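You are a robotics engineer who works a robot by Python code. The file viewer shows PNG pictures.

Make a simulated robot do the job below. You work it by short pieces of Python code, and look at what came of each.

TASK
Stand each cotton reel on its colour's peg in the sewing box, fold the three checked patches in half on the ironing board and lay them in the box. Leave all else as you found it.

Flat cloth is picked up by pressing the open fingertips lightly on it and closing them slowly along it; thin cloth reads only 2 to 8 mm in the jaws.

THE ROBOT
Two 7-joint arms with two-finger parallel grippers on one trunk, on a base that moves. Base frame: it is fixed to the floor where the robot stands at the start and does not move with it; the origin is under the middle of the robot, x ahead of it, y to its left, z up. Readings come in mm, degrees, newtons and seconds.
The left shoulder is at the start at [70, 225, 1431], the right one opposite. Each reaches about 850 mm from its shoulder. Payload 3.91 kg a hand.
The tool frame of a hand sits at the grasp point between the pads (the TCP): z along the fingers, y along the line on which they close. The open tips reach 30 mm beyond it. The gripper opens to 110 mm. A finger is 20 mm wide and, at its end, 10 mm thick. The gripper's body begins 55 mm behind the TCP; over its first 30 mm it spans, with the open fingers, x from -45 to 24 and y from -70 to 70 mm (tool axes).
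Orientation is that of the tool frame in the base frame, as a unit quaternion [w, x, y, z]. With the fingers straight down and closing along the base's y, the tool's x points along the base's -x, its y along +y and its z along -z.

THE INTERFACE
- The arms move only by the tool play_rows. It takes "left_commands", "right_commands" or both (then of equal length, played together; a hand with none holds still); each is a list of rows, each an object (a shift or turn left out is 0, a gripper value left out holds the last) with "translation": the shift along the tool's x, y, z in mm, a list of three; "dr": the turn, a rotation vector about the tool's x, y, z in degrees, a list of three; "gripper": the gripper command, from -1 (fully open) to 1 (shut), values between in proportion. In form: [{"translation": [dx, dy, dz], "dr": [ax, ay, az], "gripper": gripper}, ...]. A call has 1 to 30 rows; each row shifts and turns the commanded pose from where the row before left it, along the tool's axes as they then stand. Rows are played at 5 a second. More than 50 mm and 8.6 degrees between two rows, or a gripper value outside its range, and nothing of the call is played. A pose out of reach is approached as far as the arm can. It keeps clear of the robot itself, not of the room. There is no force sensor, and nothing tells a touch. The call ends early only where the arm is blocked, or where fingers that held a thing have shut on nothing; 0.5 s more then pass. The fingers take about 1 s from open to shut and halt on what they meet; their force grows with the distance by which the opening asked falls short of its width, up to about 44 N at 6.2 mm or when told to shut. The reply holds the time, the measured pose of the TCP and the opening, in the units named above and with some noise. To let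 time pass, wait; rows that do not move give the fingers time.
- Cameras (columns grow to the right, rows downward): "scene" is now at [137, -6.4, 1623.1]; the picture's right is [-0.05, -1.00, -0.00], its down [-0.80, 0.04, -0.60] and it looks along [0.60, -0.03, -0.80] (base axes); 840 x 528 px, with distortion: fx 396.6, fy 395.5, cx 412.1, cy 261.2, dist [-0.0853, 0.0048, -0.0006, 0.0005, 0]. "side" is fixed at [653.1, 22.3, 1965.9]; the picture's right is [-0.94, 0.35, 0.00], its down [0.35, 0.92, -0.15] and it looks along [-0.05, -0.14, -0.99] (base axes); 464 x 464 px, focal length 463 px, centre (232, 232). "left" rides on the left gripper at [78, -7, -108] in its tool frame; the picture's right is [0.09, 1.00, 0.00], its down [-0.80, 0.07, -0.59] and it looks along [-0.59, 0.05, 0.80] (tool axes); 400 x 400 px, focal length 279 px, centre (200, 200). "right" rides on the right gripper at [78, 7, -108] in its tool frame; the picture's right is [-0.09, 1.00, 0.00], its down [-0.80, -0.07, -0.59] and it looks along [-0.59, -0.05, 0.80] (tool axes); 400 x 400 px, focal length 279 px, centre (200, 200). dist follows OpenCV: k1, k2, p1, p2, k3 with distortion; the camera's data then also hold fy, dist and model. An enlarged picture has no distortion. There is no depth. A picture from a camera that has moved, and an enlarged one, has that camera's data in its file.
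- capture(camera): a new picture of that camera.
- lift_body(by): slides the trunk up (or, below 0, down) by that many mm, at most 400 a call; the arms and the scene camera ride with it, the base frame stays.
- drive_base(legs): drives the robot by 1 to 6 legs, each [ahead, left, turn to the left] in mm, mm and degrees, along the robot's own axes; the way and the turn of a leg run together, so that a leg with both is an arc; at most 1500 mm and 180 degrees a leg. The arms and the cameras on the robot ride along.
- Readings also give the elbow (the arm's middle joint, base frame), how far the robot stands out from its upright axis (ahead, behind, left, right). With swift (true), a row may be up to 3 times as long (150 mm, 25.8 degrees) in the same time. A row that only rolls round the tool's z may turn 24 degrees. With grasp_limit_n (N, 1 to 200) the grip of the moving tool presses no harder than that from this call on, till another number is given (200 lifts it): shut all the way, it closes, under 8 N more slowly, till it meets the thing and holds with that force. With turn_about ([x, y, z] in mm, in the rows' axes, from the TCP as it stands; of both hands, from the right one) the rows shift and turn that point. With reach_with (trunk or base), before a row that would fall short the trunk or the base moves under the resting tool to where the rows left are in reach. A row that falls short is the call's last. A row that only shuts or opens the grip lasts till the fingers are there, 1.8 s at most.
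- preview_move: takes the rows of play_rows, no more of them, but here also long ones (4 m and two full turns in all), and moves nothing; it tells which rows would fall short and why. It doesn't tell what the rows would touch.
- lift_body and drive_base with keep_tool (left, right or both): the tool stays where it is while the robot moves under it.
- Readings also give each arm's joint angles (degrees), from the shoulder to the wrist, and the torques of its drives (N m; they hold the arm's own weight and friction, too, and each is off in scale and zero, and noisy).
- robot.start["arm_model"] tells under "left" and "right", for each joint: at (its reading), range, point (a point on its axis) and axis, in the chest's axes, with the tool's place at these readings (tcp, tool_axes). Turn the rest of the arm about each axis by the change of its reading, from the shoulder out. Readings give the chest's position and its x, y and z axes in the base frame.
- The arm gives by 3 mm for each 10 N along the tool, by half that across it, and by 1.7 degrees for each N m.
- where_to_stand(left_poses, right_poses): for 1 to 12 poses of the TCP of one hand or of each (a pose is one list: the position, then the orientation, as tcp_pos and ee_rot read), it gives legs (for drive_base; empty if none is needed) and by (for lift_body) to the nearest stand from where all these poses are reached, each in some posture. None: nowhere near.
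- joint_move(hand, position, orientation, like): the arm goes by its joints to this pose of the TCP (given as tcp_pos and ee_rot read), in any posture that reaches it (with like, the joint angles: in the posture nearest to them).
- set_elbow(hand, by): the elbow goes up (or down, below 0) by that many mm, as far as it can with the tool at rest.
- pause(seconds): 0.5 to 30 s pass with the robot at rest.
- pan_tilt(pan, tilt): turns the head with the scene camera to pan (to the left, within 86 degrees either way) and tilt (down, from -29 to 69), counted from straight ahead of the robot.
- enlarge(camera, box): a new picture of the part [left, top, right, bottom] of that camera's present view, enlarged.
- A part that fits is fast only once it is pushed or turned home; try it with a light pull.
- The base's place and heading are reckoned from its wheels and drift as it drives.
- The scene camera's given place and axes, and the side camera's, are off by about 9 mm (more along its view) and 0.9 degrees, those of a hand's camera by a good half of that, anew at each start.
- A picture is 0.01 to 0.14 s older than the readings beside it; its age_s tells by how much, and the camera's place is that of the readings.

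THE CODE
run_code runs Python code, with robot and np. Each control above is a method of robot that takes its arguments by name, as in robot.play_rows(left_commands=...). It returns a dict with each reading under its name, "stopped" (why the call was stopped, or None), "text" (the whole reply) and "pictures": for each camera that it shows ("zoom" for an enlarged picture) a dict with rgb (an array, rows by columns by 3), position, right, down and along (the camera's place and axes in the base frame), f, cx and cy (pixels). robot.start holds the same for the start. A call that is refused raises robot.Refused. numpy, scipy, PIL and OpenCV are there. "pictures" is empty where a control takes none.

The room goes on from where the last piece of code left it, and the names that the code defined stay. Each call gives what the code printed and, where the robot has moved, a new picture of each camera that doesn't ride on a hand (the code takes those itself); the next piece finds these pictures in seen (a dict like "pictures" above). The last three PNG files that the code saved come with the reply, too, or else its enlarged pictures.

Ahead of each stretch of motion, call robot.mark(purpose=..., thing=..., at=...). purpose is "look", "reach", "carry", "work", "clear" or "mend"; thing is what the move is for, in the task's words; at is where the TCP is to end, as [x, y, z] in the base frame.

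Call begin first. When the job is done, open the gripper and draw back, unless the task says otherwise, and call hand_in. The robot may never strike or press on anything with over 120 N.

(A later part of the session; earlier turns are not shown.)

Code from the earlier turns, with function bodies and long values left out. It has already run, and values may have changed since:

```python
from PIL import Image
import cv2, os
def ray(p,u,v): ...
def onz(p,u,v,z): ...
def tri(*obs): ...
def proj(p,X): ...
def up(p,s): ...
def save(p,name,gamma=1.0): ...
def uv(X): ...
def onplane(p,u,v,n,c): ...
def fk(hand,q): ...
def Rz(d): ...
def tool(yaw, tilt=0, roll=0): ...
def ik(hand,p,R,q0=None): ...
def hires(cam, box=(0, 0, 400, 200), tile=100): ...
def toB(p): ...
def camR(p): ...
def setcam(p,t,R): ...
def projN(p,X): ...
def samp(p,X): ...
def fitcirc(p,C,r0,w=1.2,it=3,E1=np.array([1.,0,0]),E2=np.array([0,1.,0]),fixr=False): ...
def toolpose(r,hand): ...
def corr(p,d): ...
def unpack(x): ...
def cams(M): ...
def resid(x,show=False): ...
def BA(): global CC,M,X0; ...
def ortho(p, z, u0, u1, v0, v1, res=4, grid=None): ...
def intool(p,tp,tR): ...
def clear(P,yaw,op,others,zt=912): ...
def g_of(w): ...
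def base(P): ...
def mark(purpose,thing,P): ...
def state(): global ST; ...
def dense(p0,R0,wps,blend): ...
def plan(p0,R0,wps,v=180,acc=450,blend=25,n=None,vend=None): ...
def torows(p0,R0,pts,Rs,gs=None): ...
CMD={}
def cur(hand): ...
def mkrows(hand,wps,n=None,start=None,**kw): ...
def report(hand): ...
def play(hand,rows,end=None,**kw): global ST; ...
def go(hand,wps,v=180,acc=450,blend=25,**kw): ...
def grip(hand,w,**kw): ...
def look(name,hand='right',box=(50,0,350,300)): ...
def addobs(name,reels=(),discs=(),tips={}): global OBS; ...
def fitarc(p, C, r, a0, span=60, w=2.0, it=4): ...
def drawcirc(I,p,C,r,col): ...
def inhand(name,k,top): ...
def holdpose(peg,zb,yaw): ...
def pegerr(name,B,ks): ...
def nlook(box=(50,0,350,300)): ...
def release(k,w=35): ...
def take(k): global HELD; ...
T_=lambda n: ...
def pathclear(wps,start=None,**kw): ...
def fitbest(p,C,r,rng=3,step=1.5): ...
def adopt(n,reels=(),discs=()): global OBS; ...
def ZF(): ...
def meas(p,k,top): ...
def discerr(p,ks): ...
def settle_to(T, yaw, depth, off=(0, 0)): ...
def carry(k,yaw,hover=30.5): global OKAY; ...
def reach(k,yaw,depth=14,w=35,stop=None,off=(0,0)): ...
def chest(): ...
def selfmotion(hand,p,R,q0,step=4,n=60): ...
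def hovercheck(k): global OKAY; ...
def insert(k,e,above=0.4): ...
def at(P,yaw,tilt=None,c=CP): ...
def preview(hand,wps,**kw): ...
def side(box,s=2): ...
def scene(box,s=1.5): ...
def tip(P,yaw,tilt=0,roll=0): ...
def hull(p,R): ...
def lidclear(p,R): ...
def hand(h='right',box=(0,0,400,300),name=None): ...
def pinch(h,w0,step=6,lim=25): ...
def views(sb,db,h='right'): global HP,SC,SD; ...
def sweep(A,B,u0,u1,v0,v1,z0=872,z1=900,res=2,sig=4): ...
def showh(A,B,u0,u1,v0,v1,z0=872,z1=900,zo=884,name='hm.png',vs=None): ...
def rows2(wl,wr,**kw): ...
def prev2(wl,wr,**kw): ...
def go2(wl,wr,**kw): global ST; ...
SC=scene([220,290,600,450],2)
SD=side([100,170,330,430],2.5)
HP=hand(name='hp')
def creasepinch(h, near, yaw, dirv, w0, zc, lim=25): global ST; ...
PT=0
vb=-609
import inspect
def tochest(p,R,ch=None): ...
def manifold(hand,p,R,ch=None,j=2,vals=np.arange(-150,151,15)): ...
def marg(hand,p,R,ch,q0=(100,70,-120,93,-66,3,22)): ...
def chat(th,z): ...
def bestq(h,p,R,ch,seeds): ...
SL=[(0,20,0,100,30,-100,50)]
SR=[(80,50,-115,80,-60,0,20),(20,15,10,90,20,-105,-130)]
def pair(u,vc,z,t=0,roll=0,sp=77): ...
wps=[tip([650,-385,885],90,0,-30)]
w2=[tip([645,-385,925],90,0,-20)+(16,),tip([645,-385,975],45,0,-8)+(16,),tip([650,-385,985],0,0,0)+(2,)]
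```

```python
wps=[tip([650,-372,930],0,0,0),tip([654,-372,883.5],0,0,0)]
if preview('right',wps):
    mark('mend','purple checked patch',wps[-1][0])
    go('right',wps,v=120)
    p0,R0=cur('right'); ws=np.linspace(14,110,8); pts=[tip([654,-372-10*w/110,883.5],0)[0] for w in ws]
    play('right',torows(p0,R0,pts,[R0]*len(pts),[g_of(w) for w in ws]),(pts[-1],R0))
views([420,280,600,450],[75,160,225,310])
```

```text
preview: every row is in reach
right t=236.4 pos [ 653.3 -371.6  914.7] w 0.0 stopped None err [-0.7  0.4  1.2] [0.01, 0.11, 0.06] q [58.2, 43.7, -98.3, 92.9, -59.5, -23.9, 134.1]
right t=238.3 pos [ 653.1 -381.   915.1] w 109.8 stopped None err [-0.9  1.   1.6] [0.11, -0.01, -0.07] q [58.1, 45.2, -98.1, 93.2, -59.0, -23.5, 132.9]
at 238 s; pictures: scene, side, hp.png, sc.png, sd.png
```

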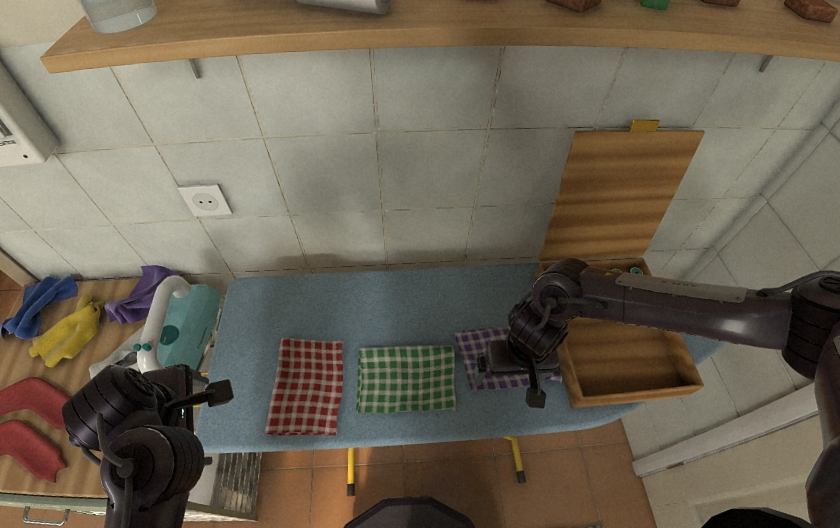

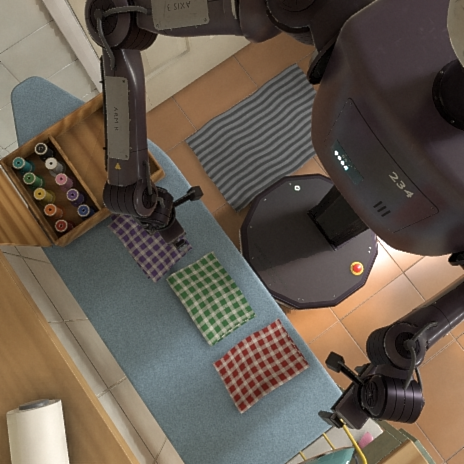

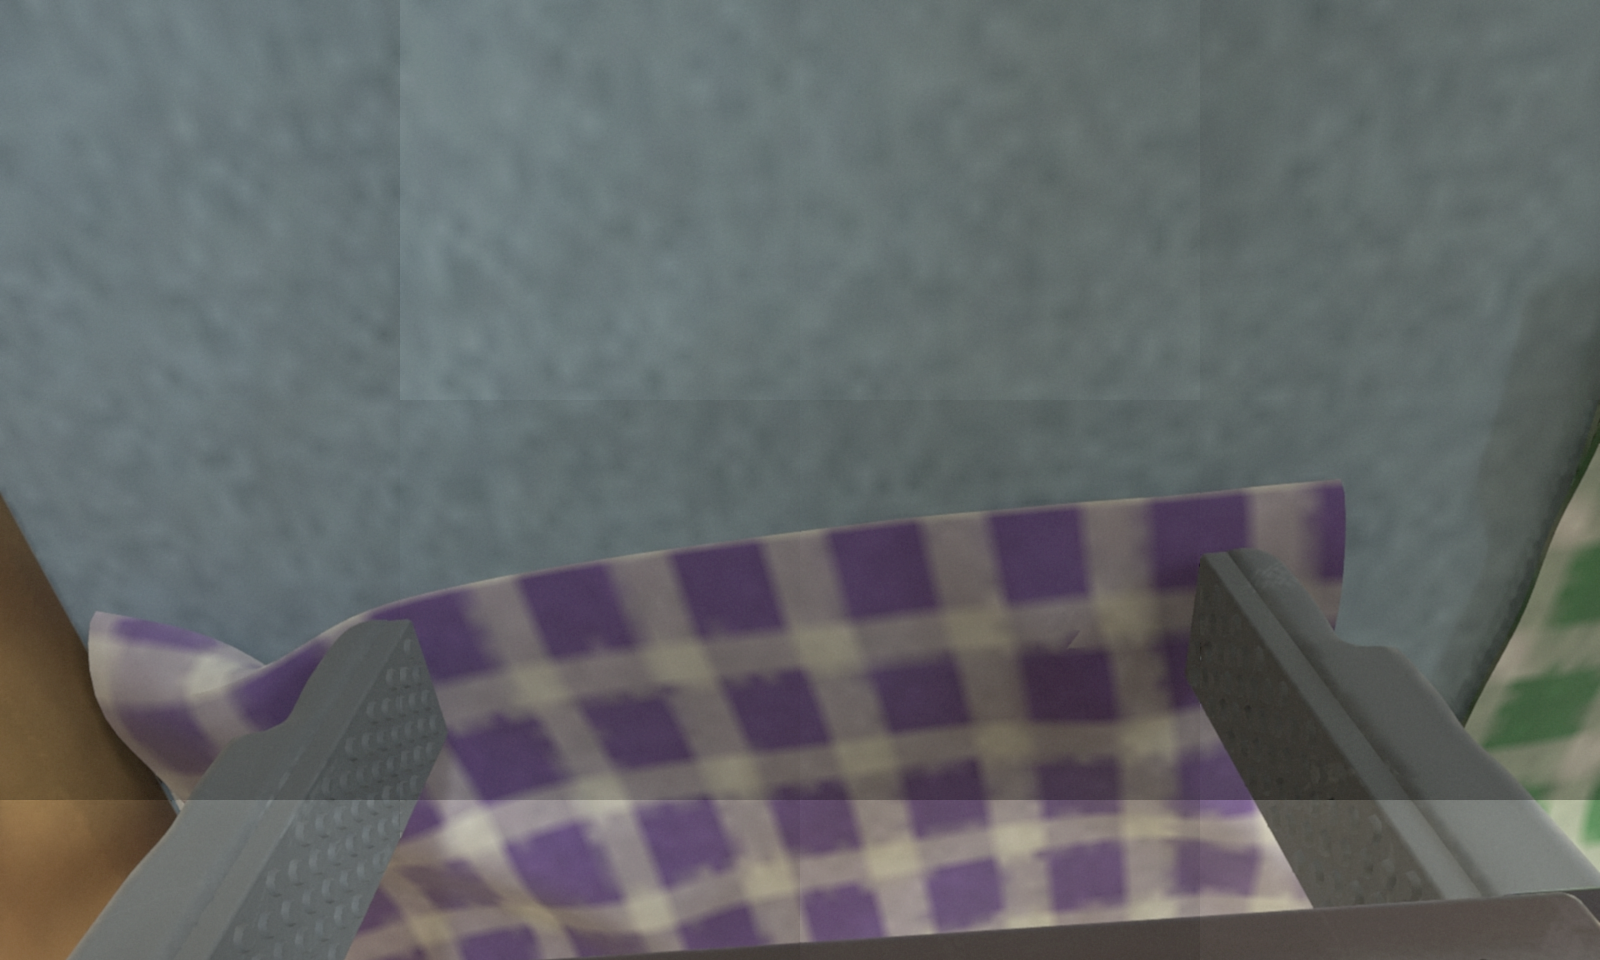

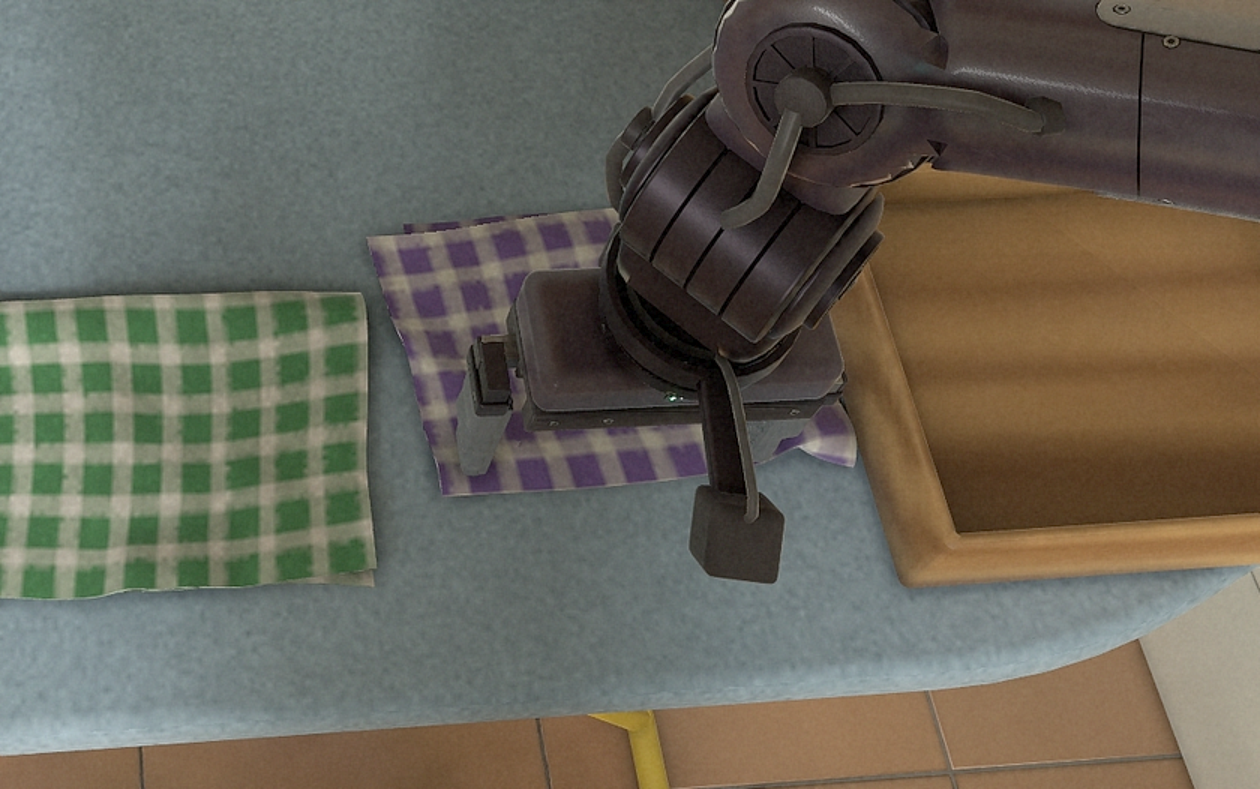

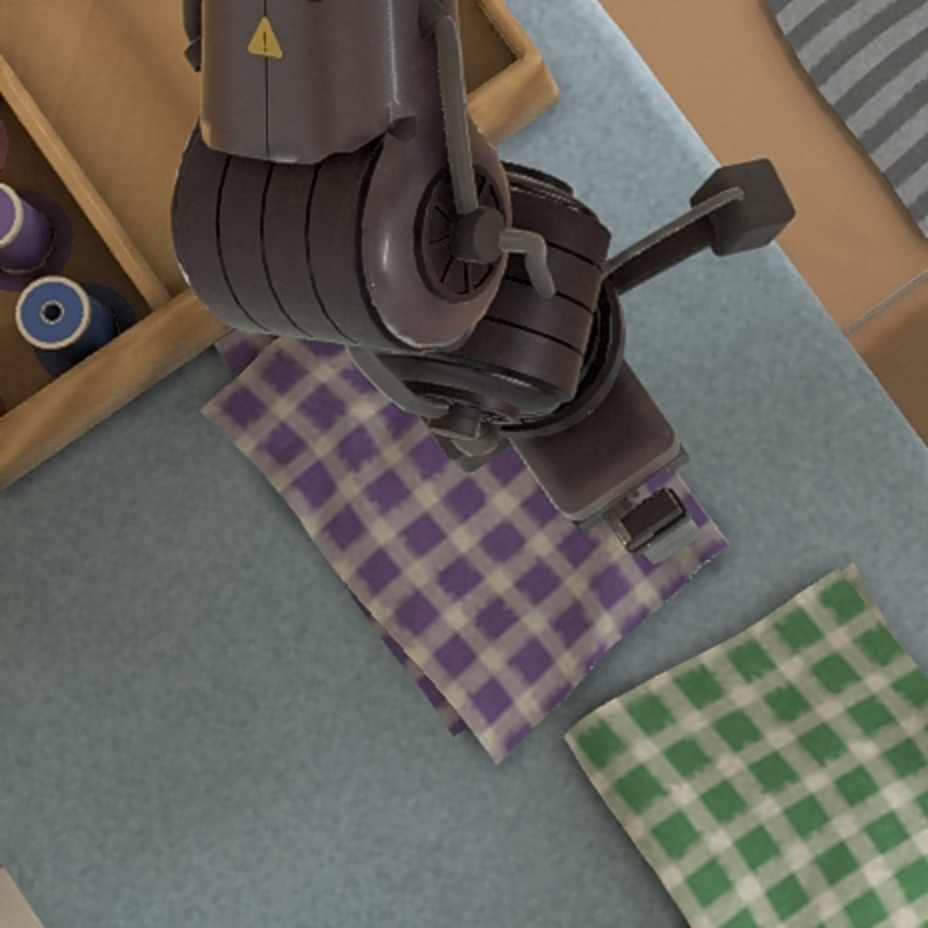

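```python
S0=corr(toB(robot.capture(camera='side')['pictures']['side']),M['cam']['side'])
print('door foot',onz(S0,147,115,0),onz(S0,262,35,0),' rug',onz(S0,187,141,0),onz(S0,233,210,0),onz(S0,303,66,0))
for q in [(1343,482),(1100,503),(800,533),(520,574),(380,606),(265,665),(98,612)]: print(q,onz(HP,*q,881),onz(HP,*q,886))
print(tri((HP,98,612),(SC,853,467)),tri((HP,1343,482),(SC,442,495),(SD,728,545)))
print('box wall foot',onz(HP,0,492,879),onz(HP,85,650,879))
save(ortho(SD,881,590,800,-520,-260,4,20),'o.png')
c0,C0=chest()
for th in (0,-20,-33):
    ch=chat(th,1439); print(th)
    for name,(L,R) in [('purple',pair(650,-395,880,0,0,70)),('purple t10',pair(650,-395,880,10,0,70)),('up',pair(690,-420,1030,12,-10,70)),('box hi',pair(748,vb,1060,12,-15,70)),('box end',pair(645,vb,890,12,-20,70))]:
        print('   %-9s L'%name,bestq('left',*L,ch,SL),' R',bestq('right',*R,ch,SR[:1]))
```

```text
door foot [  466.5 -1050.2     0. ] [ -182.7 -1068.5     0. ]  rug [ 388.4 -846.     0. ] [ 401.4 -472.3    0. ] [-246.1 -836.1    0. ]
(1343, 482) [ 636.5 -306.3  881. ] [ 634.4 -308.6  886. ]
(1100, 503) [ 636.5 -338.9  881. ] [ 634.4 -340.1  886. ]
(800, 533) [ 637.  -380.2  881. ] [ 634.9 -380.   886. ]
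(520, 574) [ 639.5 -420.3  881. ] [ 637.3 -418.8  886. ]
(380, 606) [ 642.6 -441.6  881. ] [ 640.2 -439.4  886. ]
(265, 665) [ 650.5 -461.8  881. ] [ 647.9 -458.9  886. ]
(98, 612) [ 639.7 -482.6  881. ] [ 637.5 -478.9  886. ]
(array([ 640.7, -484.2,  878.8]), [0.04515685410926306, 0.04515685410937809]) (array([ 637. , -306.1,  880.4]), [0.30039748966523755, 0.0960804960358423, 0.21013341374167457])
box wall foot [ 621.9 -489.   879. ] [ 646.5 -488.9  879. ]
0
   purple    L [(7, [22, -16, -47, 53, -30, -79, -11])]  R [(31, [59, 55, -102, 92, -53, -18, 32])]
   purple t10 L [(12, [21, -11, -45, 59, -43, -69, -2])]  R [(37, [57, 60, -100, 90, -47, -7, 25])]
   up        L [(7, [15, -16, -41, 83, -21, -89, -27])]  R [(29, [75, 77, -99, 109, -55, -4, 27])]
   box hi    L [(-84, [53, -23, -68, 51, -49, -51, 31])]  R [(26, [81, 79, -99, 77, -58, 15, -1])]
   box end   L [(-70, [29, -23, -81, 48, -11, -53, 3])]  R [(45, [48, 81, -102, 79, -16, 15, 1])]
-20
   purple    L [(20, [10, -3, -31, 75, -32, -85, -8])]  R [(25, [66, 26, -105, 73, -59, -13, 26])]
   purple t10 L [(23, [7, 0, -27, 80, -43, -75, -1])]  R [(29, [64, 30, -103, 72, -55, -3, 19])]
   up        L [(18, [6, -5, -29, 101, -12, -93, -30])]  R [(26, [82, 44, -102, 92, -58, 0, 26])]
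   box hi    L [(2, [48, -21, -39, 46, -37, -75, 10])]  R [(26, [86, 42, -106, 57, -58, 20, -2])]
   box end   L [(1, [36, -22, -69, 36, -11, -57, 9])]  R [(48, [60, 53, -99, 64, -34, 13, -9])]
-33
   purple    L [(25, [0, 2, -19, 87, -29, -87, -10])]  R [(23, [66, 6, -107, 56, -61, -9, 18])]
   purple t10 L [(27, [-3, 4, -13, 91, -45, -75, 1])]  R [(26, [66, 9, -106, 54, -58, 2, 13])]
   up        L [(21, [-2, 0, -18, 112, -8, -94, -32])]  R [(25, [83, 23, -104, 78, -59, 5, 22])]
   box hi    L [(14, [35, -9, -28, 69, -28, -86, 0])]  R [(27, [86, 12, -117, 30, -57, 35, -5])]
   box end   L [(17, [31, -6, -62, 56, -9, -65, 11])]  R [(44, [64, 31, -102, 47, -40, 16, -14])]
at 238 s; pictures: o.png
```

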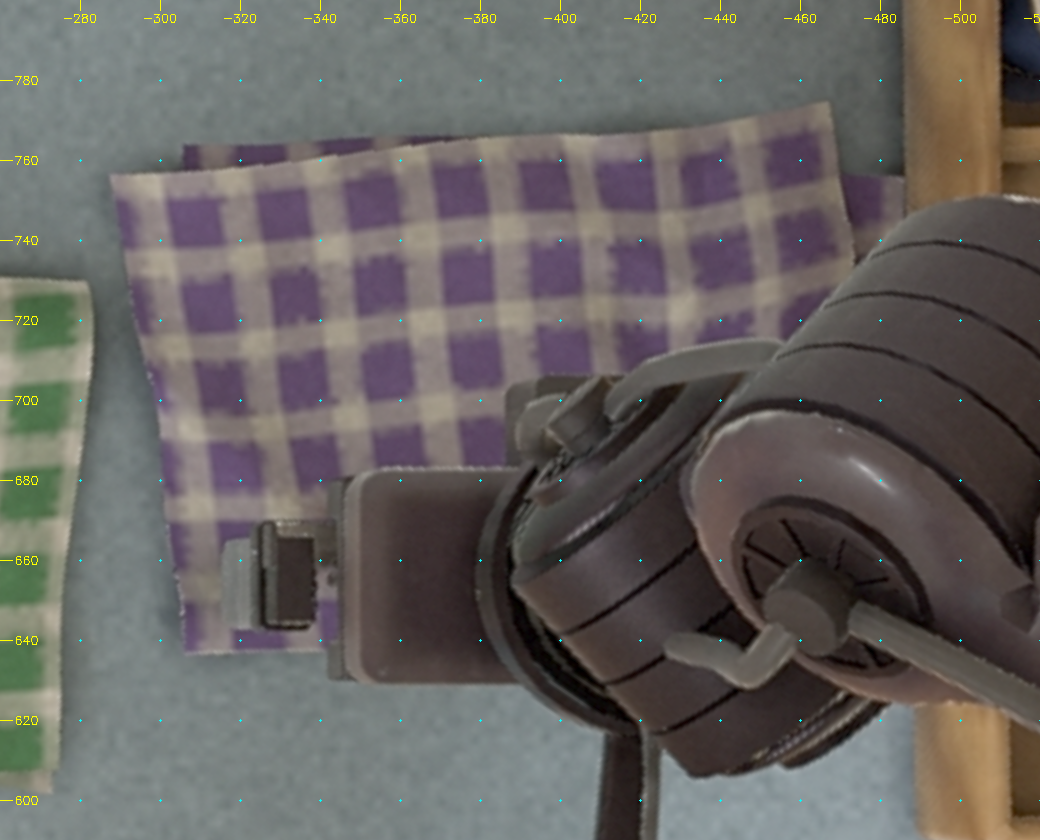

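```python
wps=[tip([654,-382,925],0,0,0)+(110,),tip([645,-420,985],50,0,0)+(60,),tip([642,-455,990],90,3,0)+(34,)]
if preview('right',wps):
    mark('reach','purple checked patch',wps[-1][0])
    go('right',wps,v=200)
    ST=robot.drive_base(legs=[[0,0,-33]],keep_tool='right'); CMD.clear(); print(ST['text'])
    print(cur('left'),cur('right'),chest())
```

```text
preview: every row is in reach
right t=242.0 pos [ 640.7 -456.7 1021.4] w 33.8 stopped None err [-1.3 -0.1  1.4] [0.19, -0.0, -0.37] q [74.0, 66.2, -102.1, 110.9, -64.7, -13.0, 41.9]
time_s: 247.6
left_tcp_pos: [667.0, 89.1, 1051.5]
left_ee_rot: [0.067, -0.652, 0.751, -0.078]
left_width: 104.1
left_joint angles: [-34.1, 3.8, 0.7, 136.9, 48.4, -91.6, 53.7]
left_joint torques: [0.82, 1.09, 0.96, 7.84, -0.06, 0.2, 0.05]
left_elbow: [296.0, 157.0, 1180.0]
right_tcp_pos: [737.5, -273.9, 1021.1]
right_ee_rot: [-0.015, 0.792, -0.61, -0.022]
right_width: 33.8
right_joint angles: [78.0, 14.9, -102.3, 78.6, -71.1, -5.8, 30.7]
right_joint torques: [17.21, -0.32, 7.17, 1.78, 0.07, 0.04, -0.1]
right_elbow: [548.0, -481.0, 1374.0]
trunk travel left (down, up): [-935.0, 5.0]
robot x, y, heading: [296.2, -100.4, -18.1]
stands out: [540.0, 260.0, 340.0, 360.0]
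chest position: [300.8, -101.5, 1439.3]
chest axes: [[0.9505, -0.3108, -0.0029], [0.3108, 0.9505, -0.0006], [0.003, -0.0003, 1.0]]
head pan, tilt: [-3.0, 53.1]
(array([ 667.3,  -86.6, 1051.5]), array([[-0.4, -0.9,  0.2],
       [-0.9,  0.4, -0.1],
       [ 0. , -0.2, -1. ]])) (array([ 641.5, -455.4, 1021.1]), array([[-0. , -1. , -0. ],
       [-1. ,  0. ,  0.1],
       [-0.1,  0. , -1. ]])) (array([ 264.3, -175.9, 1439.3]), array([[ 0.8,  0.5,  0. ],
       [-0.5,  0.8, -0. ],
       [-0. , -0. ,  1. ]]))
at 248 s; pictures: scene, side
```

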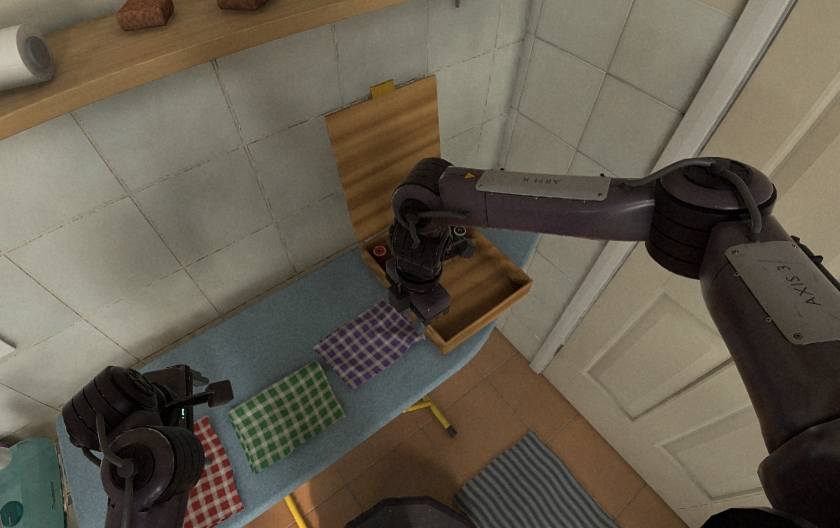

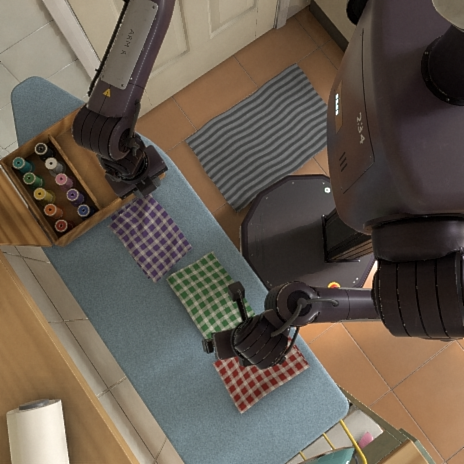

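```python
HP=hand('right',name='hp'); SC=scene([290,270,480,400],1.5); SD=side([85,160,215,290],2)
a=[ortho(p,881,590,800,-520,-260,3,20) for p in (SD,SC,HP)]
save(np.hstack(a),'o.png')
def offs(A,B,z,u0,u1,v0,v1):
    a=cv2.cvtColor(ortho(A,z,u0,u1,v0,v1,4),cv2.COLOR_RGB2GRAY).astype(np.float32); b=cv2.cvtColor(ortho(B,z,u0,u1,v0,v1,4),cv2.COLOR_RGB2GRAY).astype(np.float32)
    m=32; r=cv2.matchTemplate(a,b[m:-m,m:-m],cv2.TM_CCOEFF_NORMED); _,q,_,l=cv2.minMaxLoc(r)
    return 'true-minus-reckoned du %.1f dv %.1f q %.2f'%(-(l[1]-m)/4,-(l[0]-m)/4,q)
print(offs(SD,SC,881,620,780,-420,-280))
```

```text
true-minus-reckoned du -0.2 dv 0.5 q 0.95
at 248 s; pictures: hp.png
```

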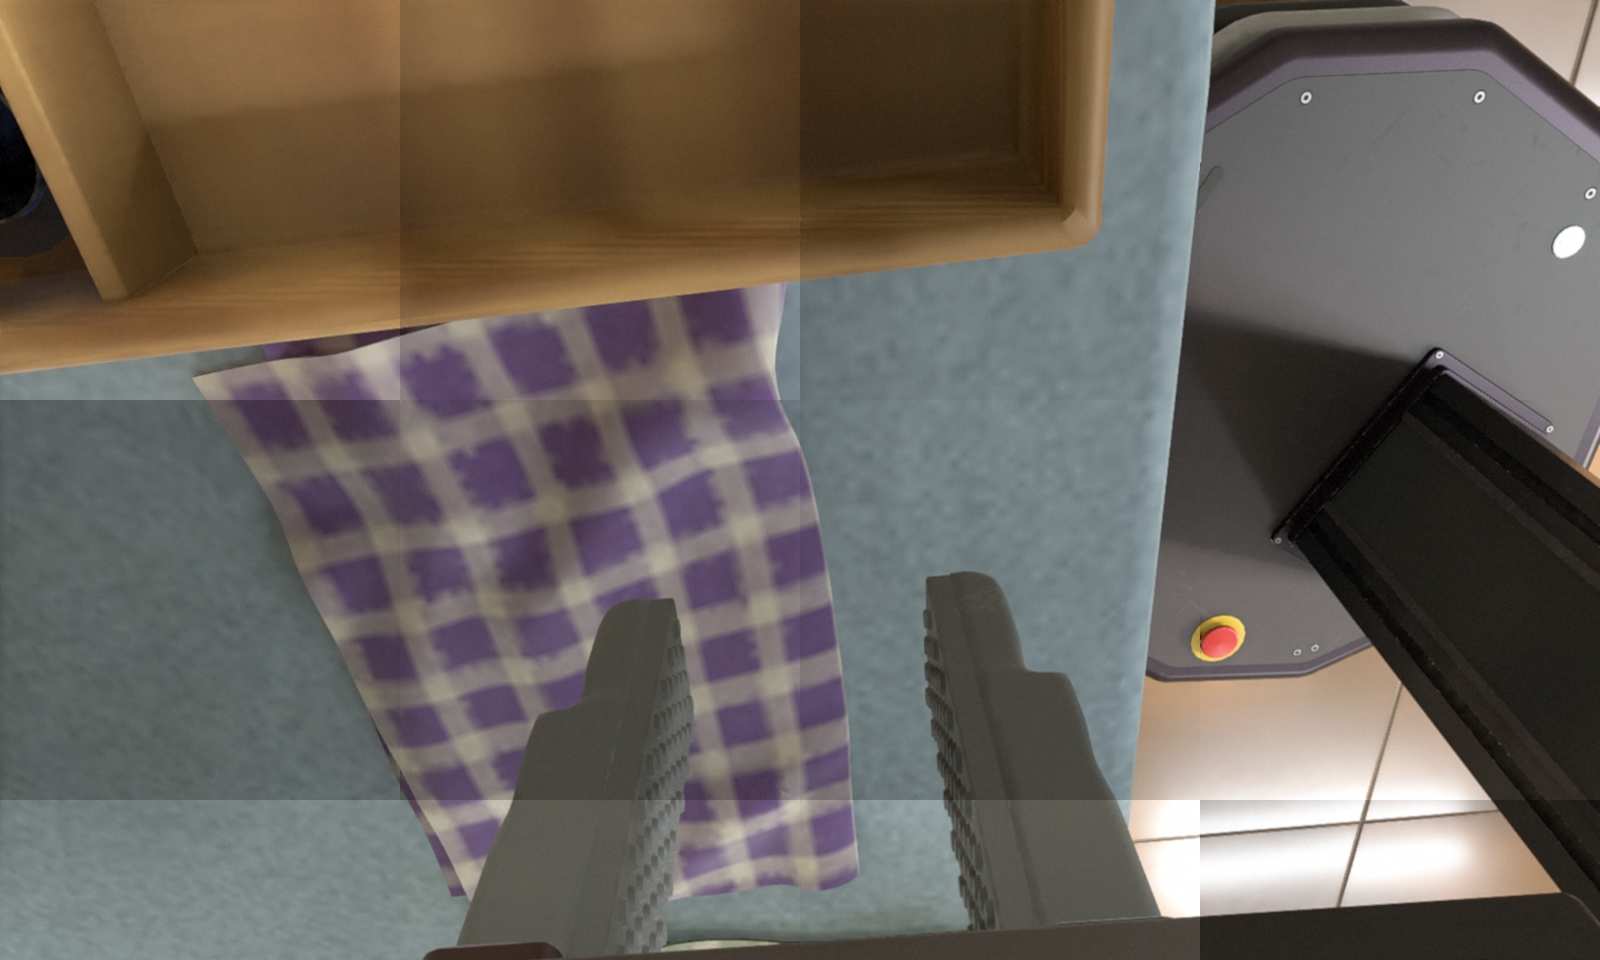

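View o.png

```text
The path o.png is not an absolute path, it should start with `/`. Maybe you meant /o.png?
```

```python
import os; print(os.getcwd())
save(np.hstack(a),'o2.png')
uL,vL,uR,vR=636.5,-325,640,-462
def appr(u,v,yaw,t,w=34,side=+1,z=879.8):
    # still finger's inner face 22 mm inside the crease; side=+1: cloth lies toward +u of the crease
    near=u+22*side; return near,np.array([near-side*w/2,v,z])
nL,PL=appr(uL,vL,-90,0); nR,PR=appr(uR,vR,90,0)
print(np.round(np.degrees(np.arctan2(*(-cur('left')[1][[1,0],0])))))
for t in (0,6,12):
    wl=[tip([650,-200,1010],-10,0,0)+(60,),tip(PL+[0,0,70],-90,t,0)+(34,),tip(PL+[0,0,8],-90,t,0)]
    wr=[tip(PR+[0,0,70],90,t,0),tip(PR+[0,0,8],90,t,0)]
    print(t); prev2(wl,wr)
```

```text
/workdir/runs/start0
67.0
0
  preview: left hand would fall short: row 14, 15, 16, 17, 18, 19, 20, 21, 22 (row 14: the arm would meet the robot's body; short by 11.0 mm and 6.0 degrees; another posture of the arm reaches the last pose; with reach_with the robot looks for a place from which the rows are in reach)
6
  preview: left hand would fall short: row 14, 15, 16, 17, 18, 19, 20, 21, 22 (row 14: the arm would meet the robot's body; short by 6.0 mm and 4.0 degrees; another posture of the arm reaches the last pose; with reach_with the robot looks for a place from which the rows are in reach)
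12
  preview: left hand would fall short: row 15, 16, 17, 18, 19, 20, 21, 22 (row 15: the arm would meet the robot's body; short by 11.0 mm and 6.0 degrees; another posture of the arm reaches the last pose; with reach_with the robot looks for a place from which the rows are in reach)
at 248 s; pictures: scene, side
```

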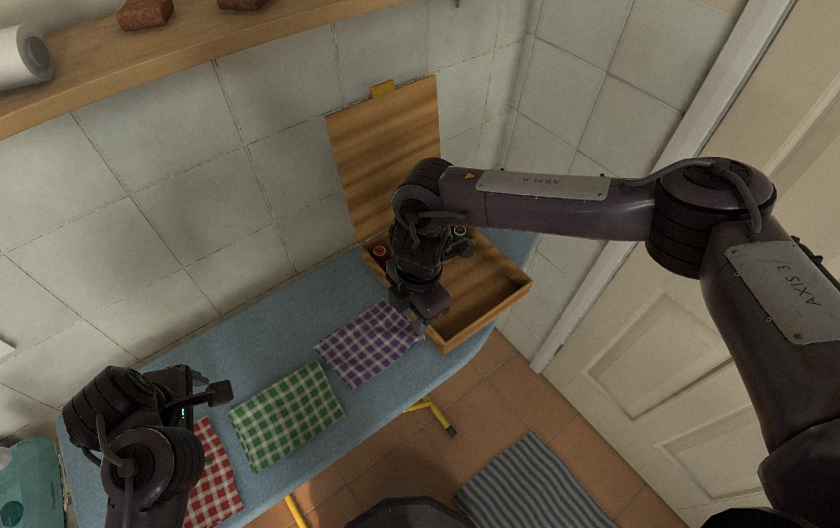

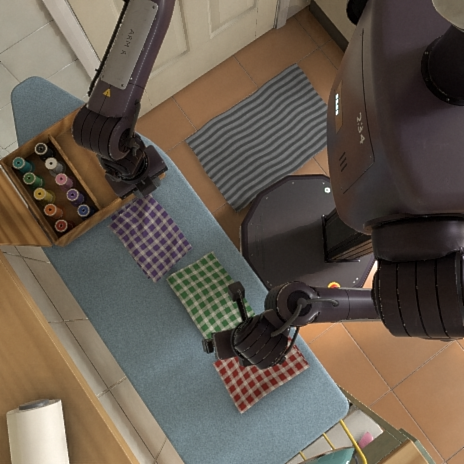

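```python
def pv(h,wps,**kw):
    rows=mkrows(h,wps,**kw)
    if len(rows)>30: rows=mkrows(h,wps,n=30,**kw)
    return len(rows),robot.preview_move(**{h+'_commands':rows})['text'][:170]
for P in ([640,-325,950],[640,-250,950]):
  for t in (0,15,25,35):
    print(P,t,pv('left',[tip([660,-180,980],-10,t/2,0),tip(P,-90,t,0)]))
rows=mkrows('left',wl,n=22); si,pts,Rs=plan(*cur('left'),wl,n=22)
ch=chest(); q=ST['left_joint angles']
for i in range(0,22,2):
    q,e=ik('left',*tochest(pts[i],Rs[i],ch),q); print(i+1,np.round(pts[i]),round(np.degrees(np.arctan2(-Rs[i][1,0],-Rs[i][0,0]))),np.round(q))
Image.fromarray(np.hstack(a)).save('o3.png')
```

```text
[640, -325, 950] 0 (23, "left hand would fall short: row 14, 16, 17, 18, 19, 20, 21, 22, 23 (row 14: the arm would meet the robot's body; short by 14.0 mm and 7.0 degrees; another posture of the ")
[640, -325, 950] 15 (23, 'every row is in reach')
[640, -325, 950] 25 (23, "left hand would fall short: row 21 (row 21: the arm would meet the robot's body; short by 6.0 mm and 4.0 degrees; another posture of the arm reaches the last pose; with r")
[640, -325, 950] 35 (23, 'every row is in reach')
[640, -250, 950] 0 (23, "left hand would fall short: row 13, 15, 16, 17, 18, 19, 20, 21, 22 (row 13: the arm would meet the robot's body; short by 4.0 mm and 3.0 degrees; another posture of the a")
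[640, -250, 950] 15 (23, "left hand would fall short: row 21, 22 (row 21: the arm would meet the robot's body; short by 7.0 mm and 7.0 degrees; another posture of the arm reaches the last pose; wi")
[640, -250, 950] 25 (23, "left hand would fall short: row 18 (row 18: the arm would meet the robot's body; short by 6.0 mm and 7.0 degrees; another posture of the arm reaches the last pose; with r")
[640, -250, 950] 35 (23, 'every row is in reach')
1 [ 667.  -91. 1051.] 64 [-32.   9.  -3. 136.  54. -93.  51.]
3 [ 663. -114. 1049.] 48 [-30.  12.  -6. 134.  50. -96.  44.]
5 [ 659. -139. 1046.] 31 [-27.  12.  -9. 132.  41. -99.  38.]
7 [ 656. -164. 1044.] 15 [ -23.   11.  -10.  130.   29. -102.   33.]
9 [ 652. -189. 1040.] -2 [ -20.    9.  -11.  126.   17. -105.   28.]
11 [ 649. -214. 1033.] -19 [ -17.    7.  -13.  123.   12. -104.   18.]
13 [ 647. -238. 1021.] -35 [-16.   5. -15. 121.  10. -99.   4.]
15 [ 646. -263. 1008.] -52 [-15.   3. -16. 117.  10. -95. -12.]
17 [ 644. -288.  995.] -69 [-14.  -0. -17. 113.  10. -92. -30.]
19 [ 642. -305.  985.] -86 [-14.  -4. -15. 110.   9. -89. -48.]
21 [ 642. -319.  931.] -90 [-12.  -5. -11. 100.  -9. -80. -39.]
at 248 s; pictures: scene, side
```

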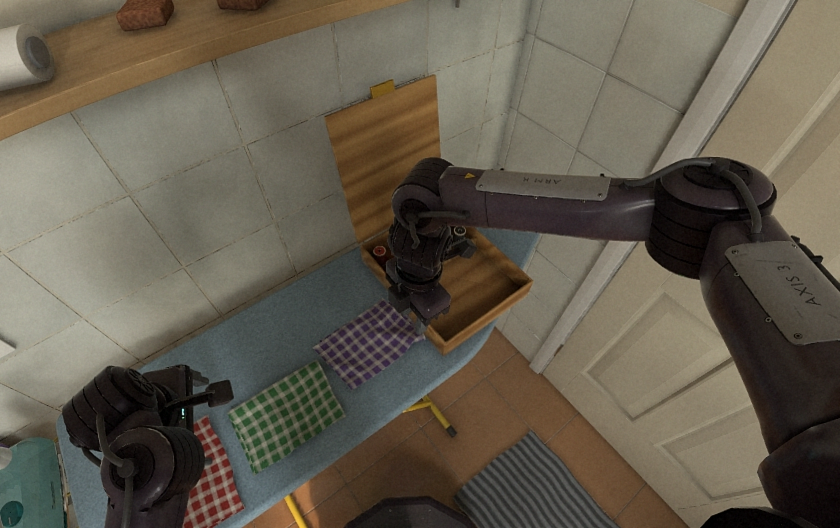

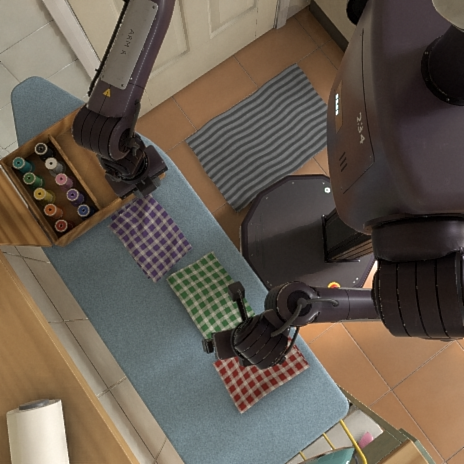

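```python
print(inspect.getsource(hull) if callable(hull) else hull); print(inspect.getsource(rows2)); print(PT)
def chain(wl,wr,n=30):
    t=robot.preview_move(left_commands=mkrows('left',wl,n=n),right_commands=mkrows('right',wr,n=n))['text']; return t[:260]
def lrows(h,wps):
    p0,R0=cur(h); return torows(p0,R0,[w[0] for w in wps],[w[1] for w in wps],[None]*len(wps))
def chain2(wl,wr):
    return robot.preview_move(left_commands=lrows('left',wl),right_commands=lrows('right',wr))['text'][:260]
for tp,tu in ((10,15),(15,15),(15,25),(20,20),(25,25),(30,30)):
    wl=[tip([660,-180,975],20,5,0),tip([660,-260,950],-30,tp,0),tip([650,-310,930],-70,tp,0),tip([642,-325,910],-90,tp,0),tip([642,-325,880],-90,tp,0),
        tip([690,-325,950],-90,(tp+tu)/2,5),tip([745,-335,1020],-90,tu,10),tip([745,-400,1055],-90,tu,10),tip([745,-470,1055],-90,tu,10),tip([748,vb+68,1050],-90,tu,10),tip([748,vb+68,995],-90,tu,10),tip([700,vb+68,955],-90,tu,15),tip([645,vb+68,890],-90,tp,20)]
    wr=[tip([642,-460,975],90,3,0),tip([642,-460,950],90,3,0),tip([642,-460,930],90,3,0),tip([642,-462,910],90,3,0),tip([642,-462,880],90,3,0),
        tip([690,-462,950],90,3,-5),tip([745,-472,1020],90,3,-10),tip([745,-537,1055],90,3,-10),tip([745,-607,1055],90,3,-10),tip([748,vb-69,1050],90,3,-10),tip([748,vb-69,995],90,3,-10),tip([700,vb-69,955],90,3,-15),tip([645,vb-69,890],90,3,-20)]
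    print(tp,tu,chain2(wl,wr))
```

```text
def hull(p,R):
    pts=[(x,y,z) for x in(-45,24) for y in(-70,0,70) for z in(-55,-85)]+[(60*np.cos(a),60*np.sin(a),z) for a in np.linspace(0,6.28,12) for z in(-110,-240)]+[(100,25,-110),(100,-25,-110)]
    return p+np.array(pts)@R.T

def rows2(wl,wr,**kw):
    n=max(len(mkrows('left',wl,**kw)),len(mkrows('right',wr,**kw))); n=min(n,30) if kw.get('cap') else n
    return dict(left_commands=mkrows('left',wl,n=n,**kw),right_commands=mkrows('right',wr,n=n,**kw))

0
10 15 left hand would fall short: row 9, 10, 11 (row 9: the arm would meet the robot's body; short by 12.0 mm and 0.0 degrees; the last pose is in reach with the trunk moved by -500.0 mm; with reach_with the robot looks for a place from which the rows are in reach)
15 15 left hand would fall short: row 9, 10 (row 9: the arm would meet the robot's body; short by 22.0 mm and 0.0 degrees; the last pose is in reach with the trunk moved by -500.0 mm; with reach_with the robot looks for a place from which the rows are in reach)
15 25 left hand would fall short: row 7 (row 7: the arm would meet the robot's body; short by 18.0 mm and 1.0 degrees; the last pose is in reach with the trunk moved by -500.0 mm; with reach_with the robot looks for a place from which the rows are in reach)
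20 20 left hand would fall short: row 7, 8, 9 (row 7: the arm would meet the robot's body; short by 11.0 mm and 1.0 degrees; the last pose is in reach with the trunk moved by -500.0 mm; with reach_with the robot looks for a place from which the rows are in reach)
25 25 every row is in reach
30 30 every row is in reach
at 248 s; pictures: scene, side
```

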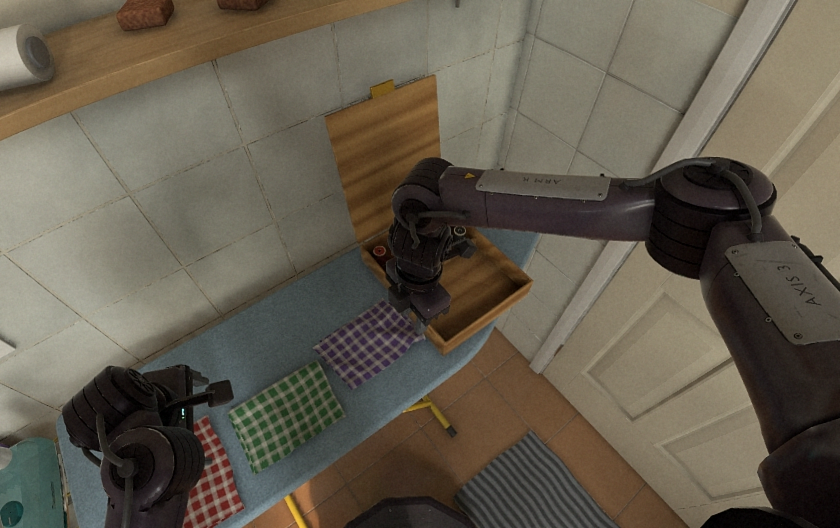

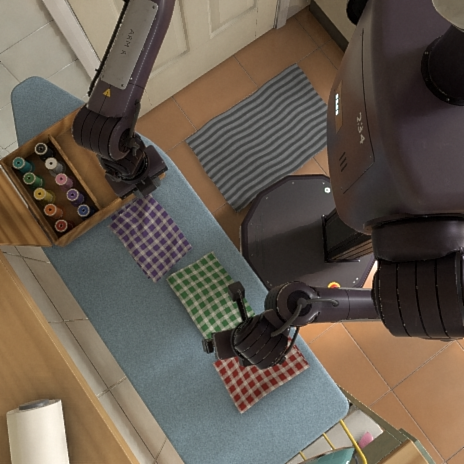

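```python
for tp,tu in ((0,27),(4,27),(8,27),(12,27),(8,30)):
    wl=[tip([660,-180,975],20,10,0),tip([660,-260,950],-30,22,0),tip([650,-310,930],-70,20,0),tip([642,-325,905],-90,tp+4,0),tip([642,-325,880],-90,tp,0),
        tip([680,-325,935],-90,20,5),tip([745,-335,1010],-90,tu,10),tip([745,-400,1055],-90,tu,10),tip([745,-470,1055],-90,tu,10),tip([748,vb+68,1050],-90,tu,10),tip([748,vb+68,995],-90,tu-5,10),tip([700,vb+68,955],-90,15,15),tip([645,vb+68,890],-90,tp,20)]
    print(tp,tu,chain2(wl,wr))
```

```text
0 27 left hand would fall short: row 13 (row 13: the arm would meet the robot's body; short by 12.0 mm and 2.0 degrees; no clear posture reaches the last pose from here; it does with the base 100.0 mm ahead and 0.0 to the left; with reach_with the robot looks for a
4 27 every row is in reach
8 27 every row is in reach
12 27 every row is in reach
8 30 every row is in reach
at 248 s; pictures: scene, side
```

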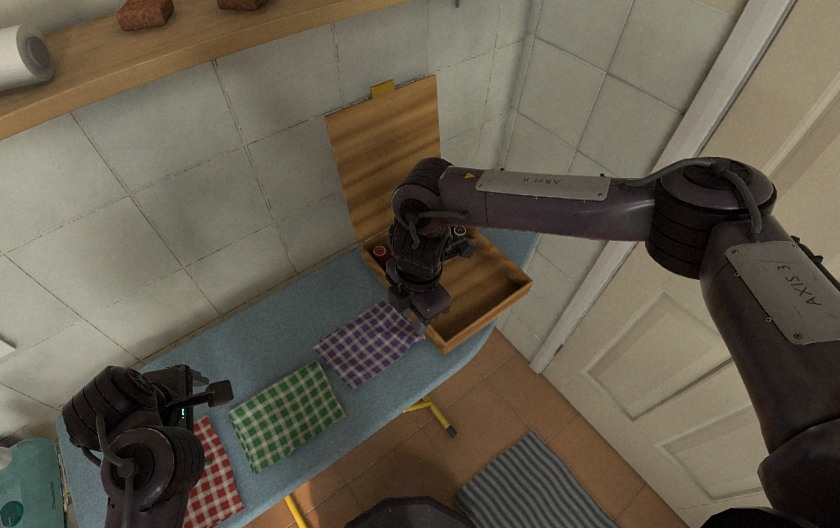

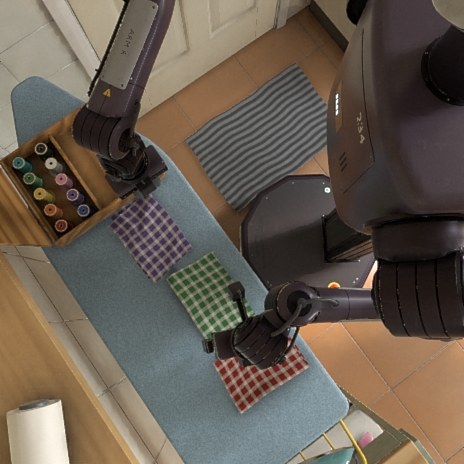

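```python
nL,nR=658.5,664.; vL,vR=-325,-462; tL,tR=10,3
wl=[tip([660,-180,978],20,10,0)+(70,),tip([660,-260,952],-30,22,0)+(34,),tip([648,-312,930],-72,20,0),tip([nL-17,vL,908],-90,14,0),tip([nL-17,vL,893],-90,tL,0)]
wr=[tip([nR-17,vR,940],90,tR,0),tip([nR-17,vR,895],90,tR,0)]
print(len(mkrows('left',wl)))
if prev2(wl,wr):
    mark('reach','purple checked patch',wr[-1][0])
    go2(wl,wr)
    HL=hand('left',name='hl'); HP=hand('right',name='hp')
```

```text
24
  preview: every row is in reach
left t=253.4 pos [ 641.3 -319.7  922.8] w 34.2 stopped None err [-0.2  0.1  0.3] [0.2, 0.14, -0.09] q [-6.4, 2.3, -11.6, 95.6, -43.9, -78.6, -1.3]
right t=253.4 pos [ 646.4 -464.4  925.2] w 33.8 stopped None err [-0.6 -0.9  0.2] [0.05, 0.18, -0.2] q [68.8, 9.1, -107.4, 62.3, -61.1, -6.5, 21.1]
at 253 s; pictures: scene, side, hl.png, hp.png
```

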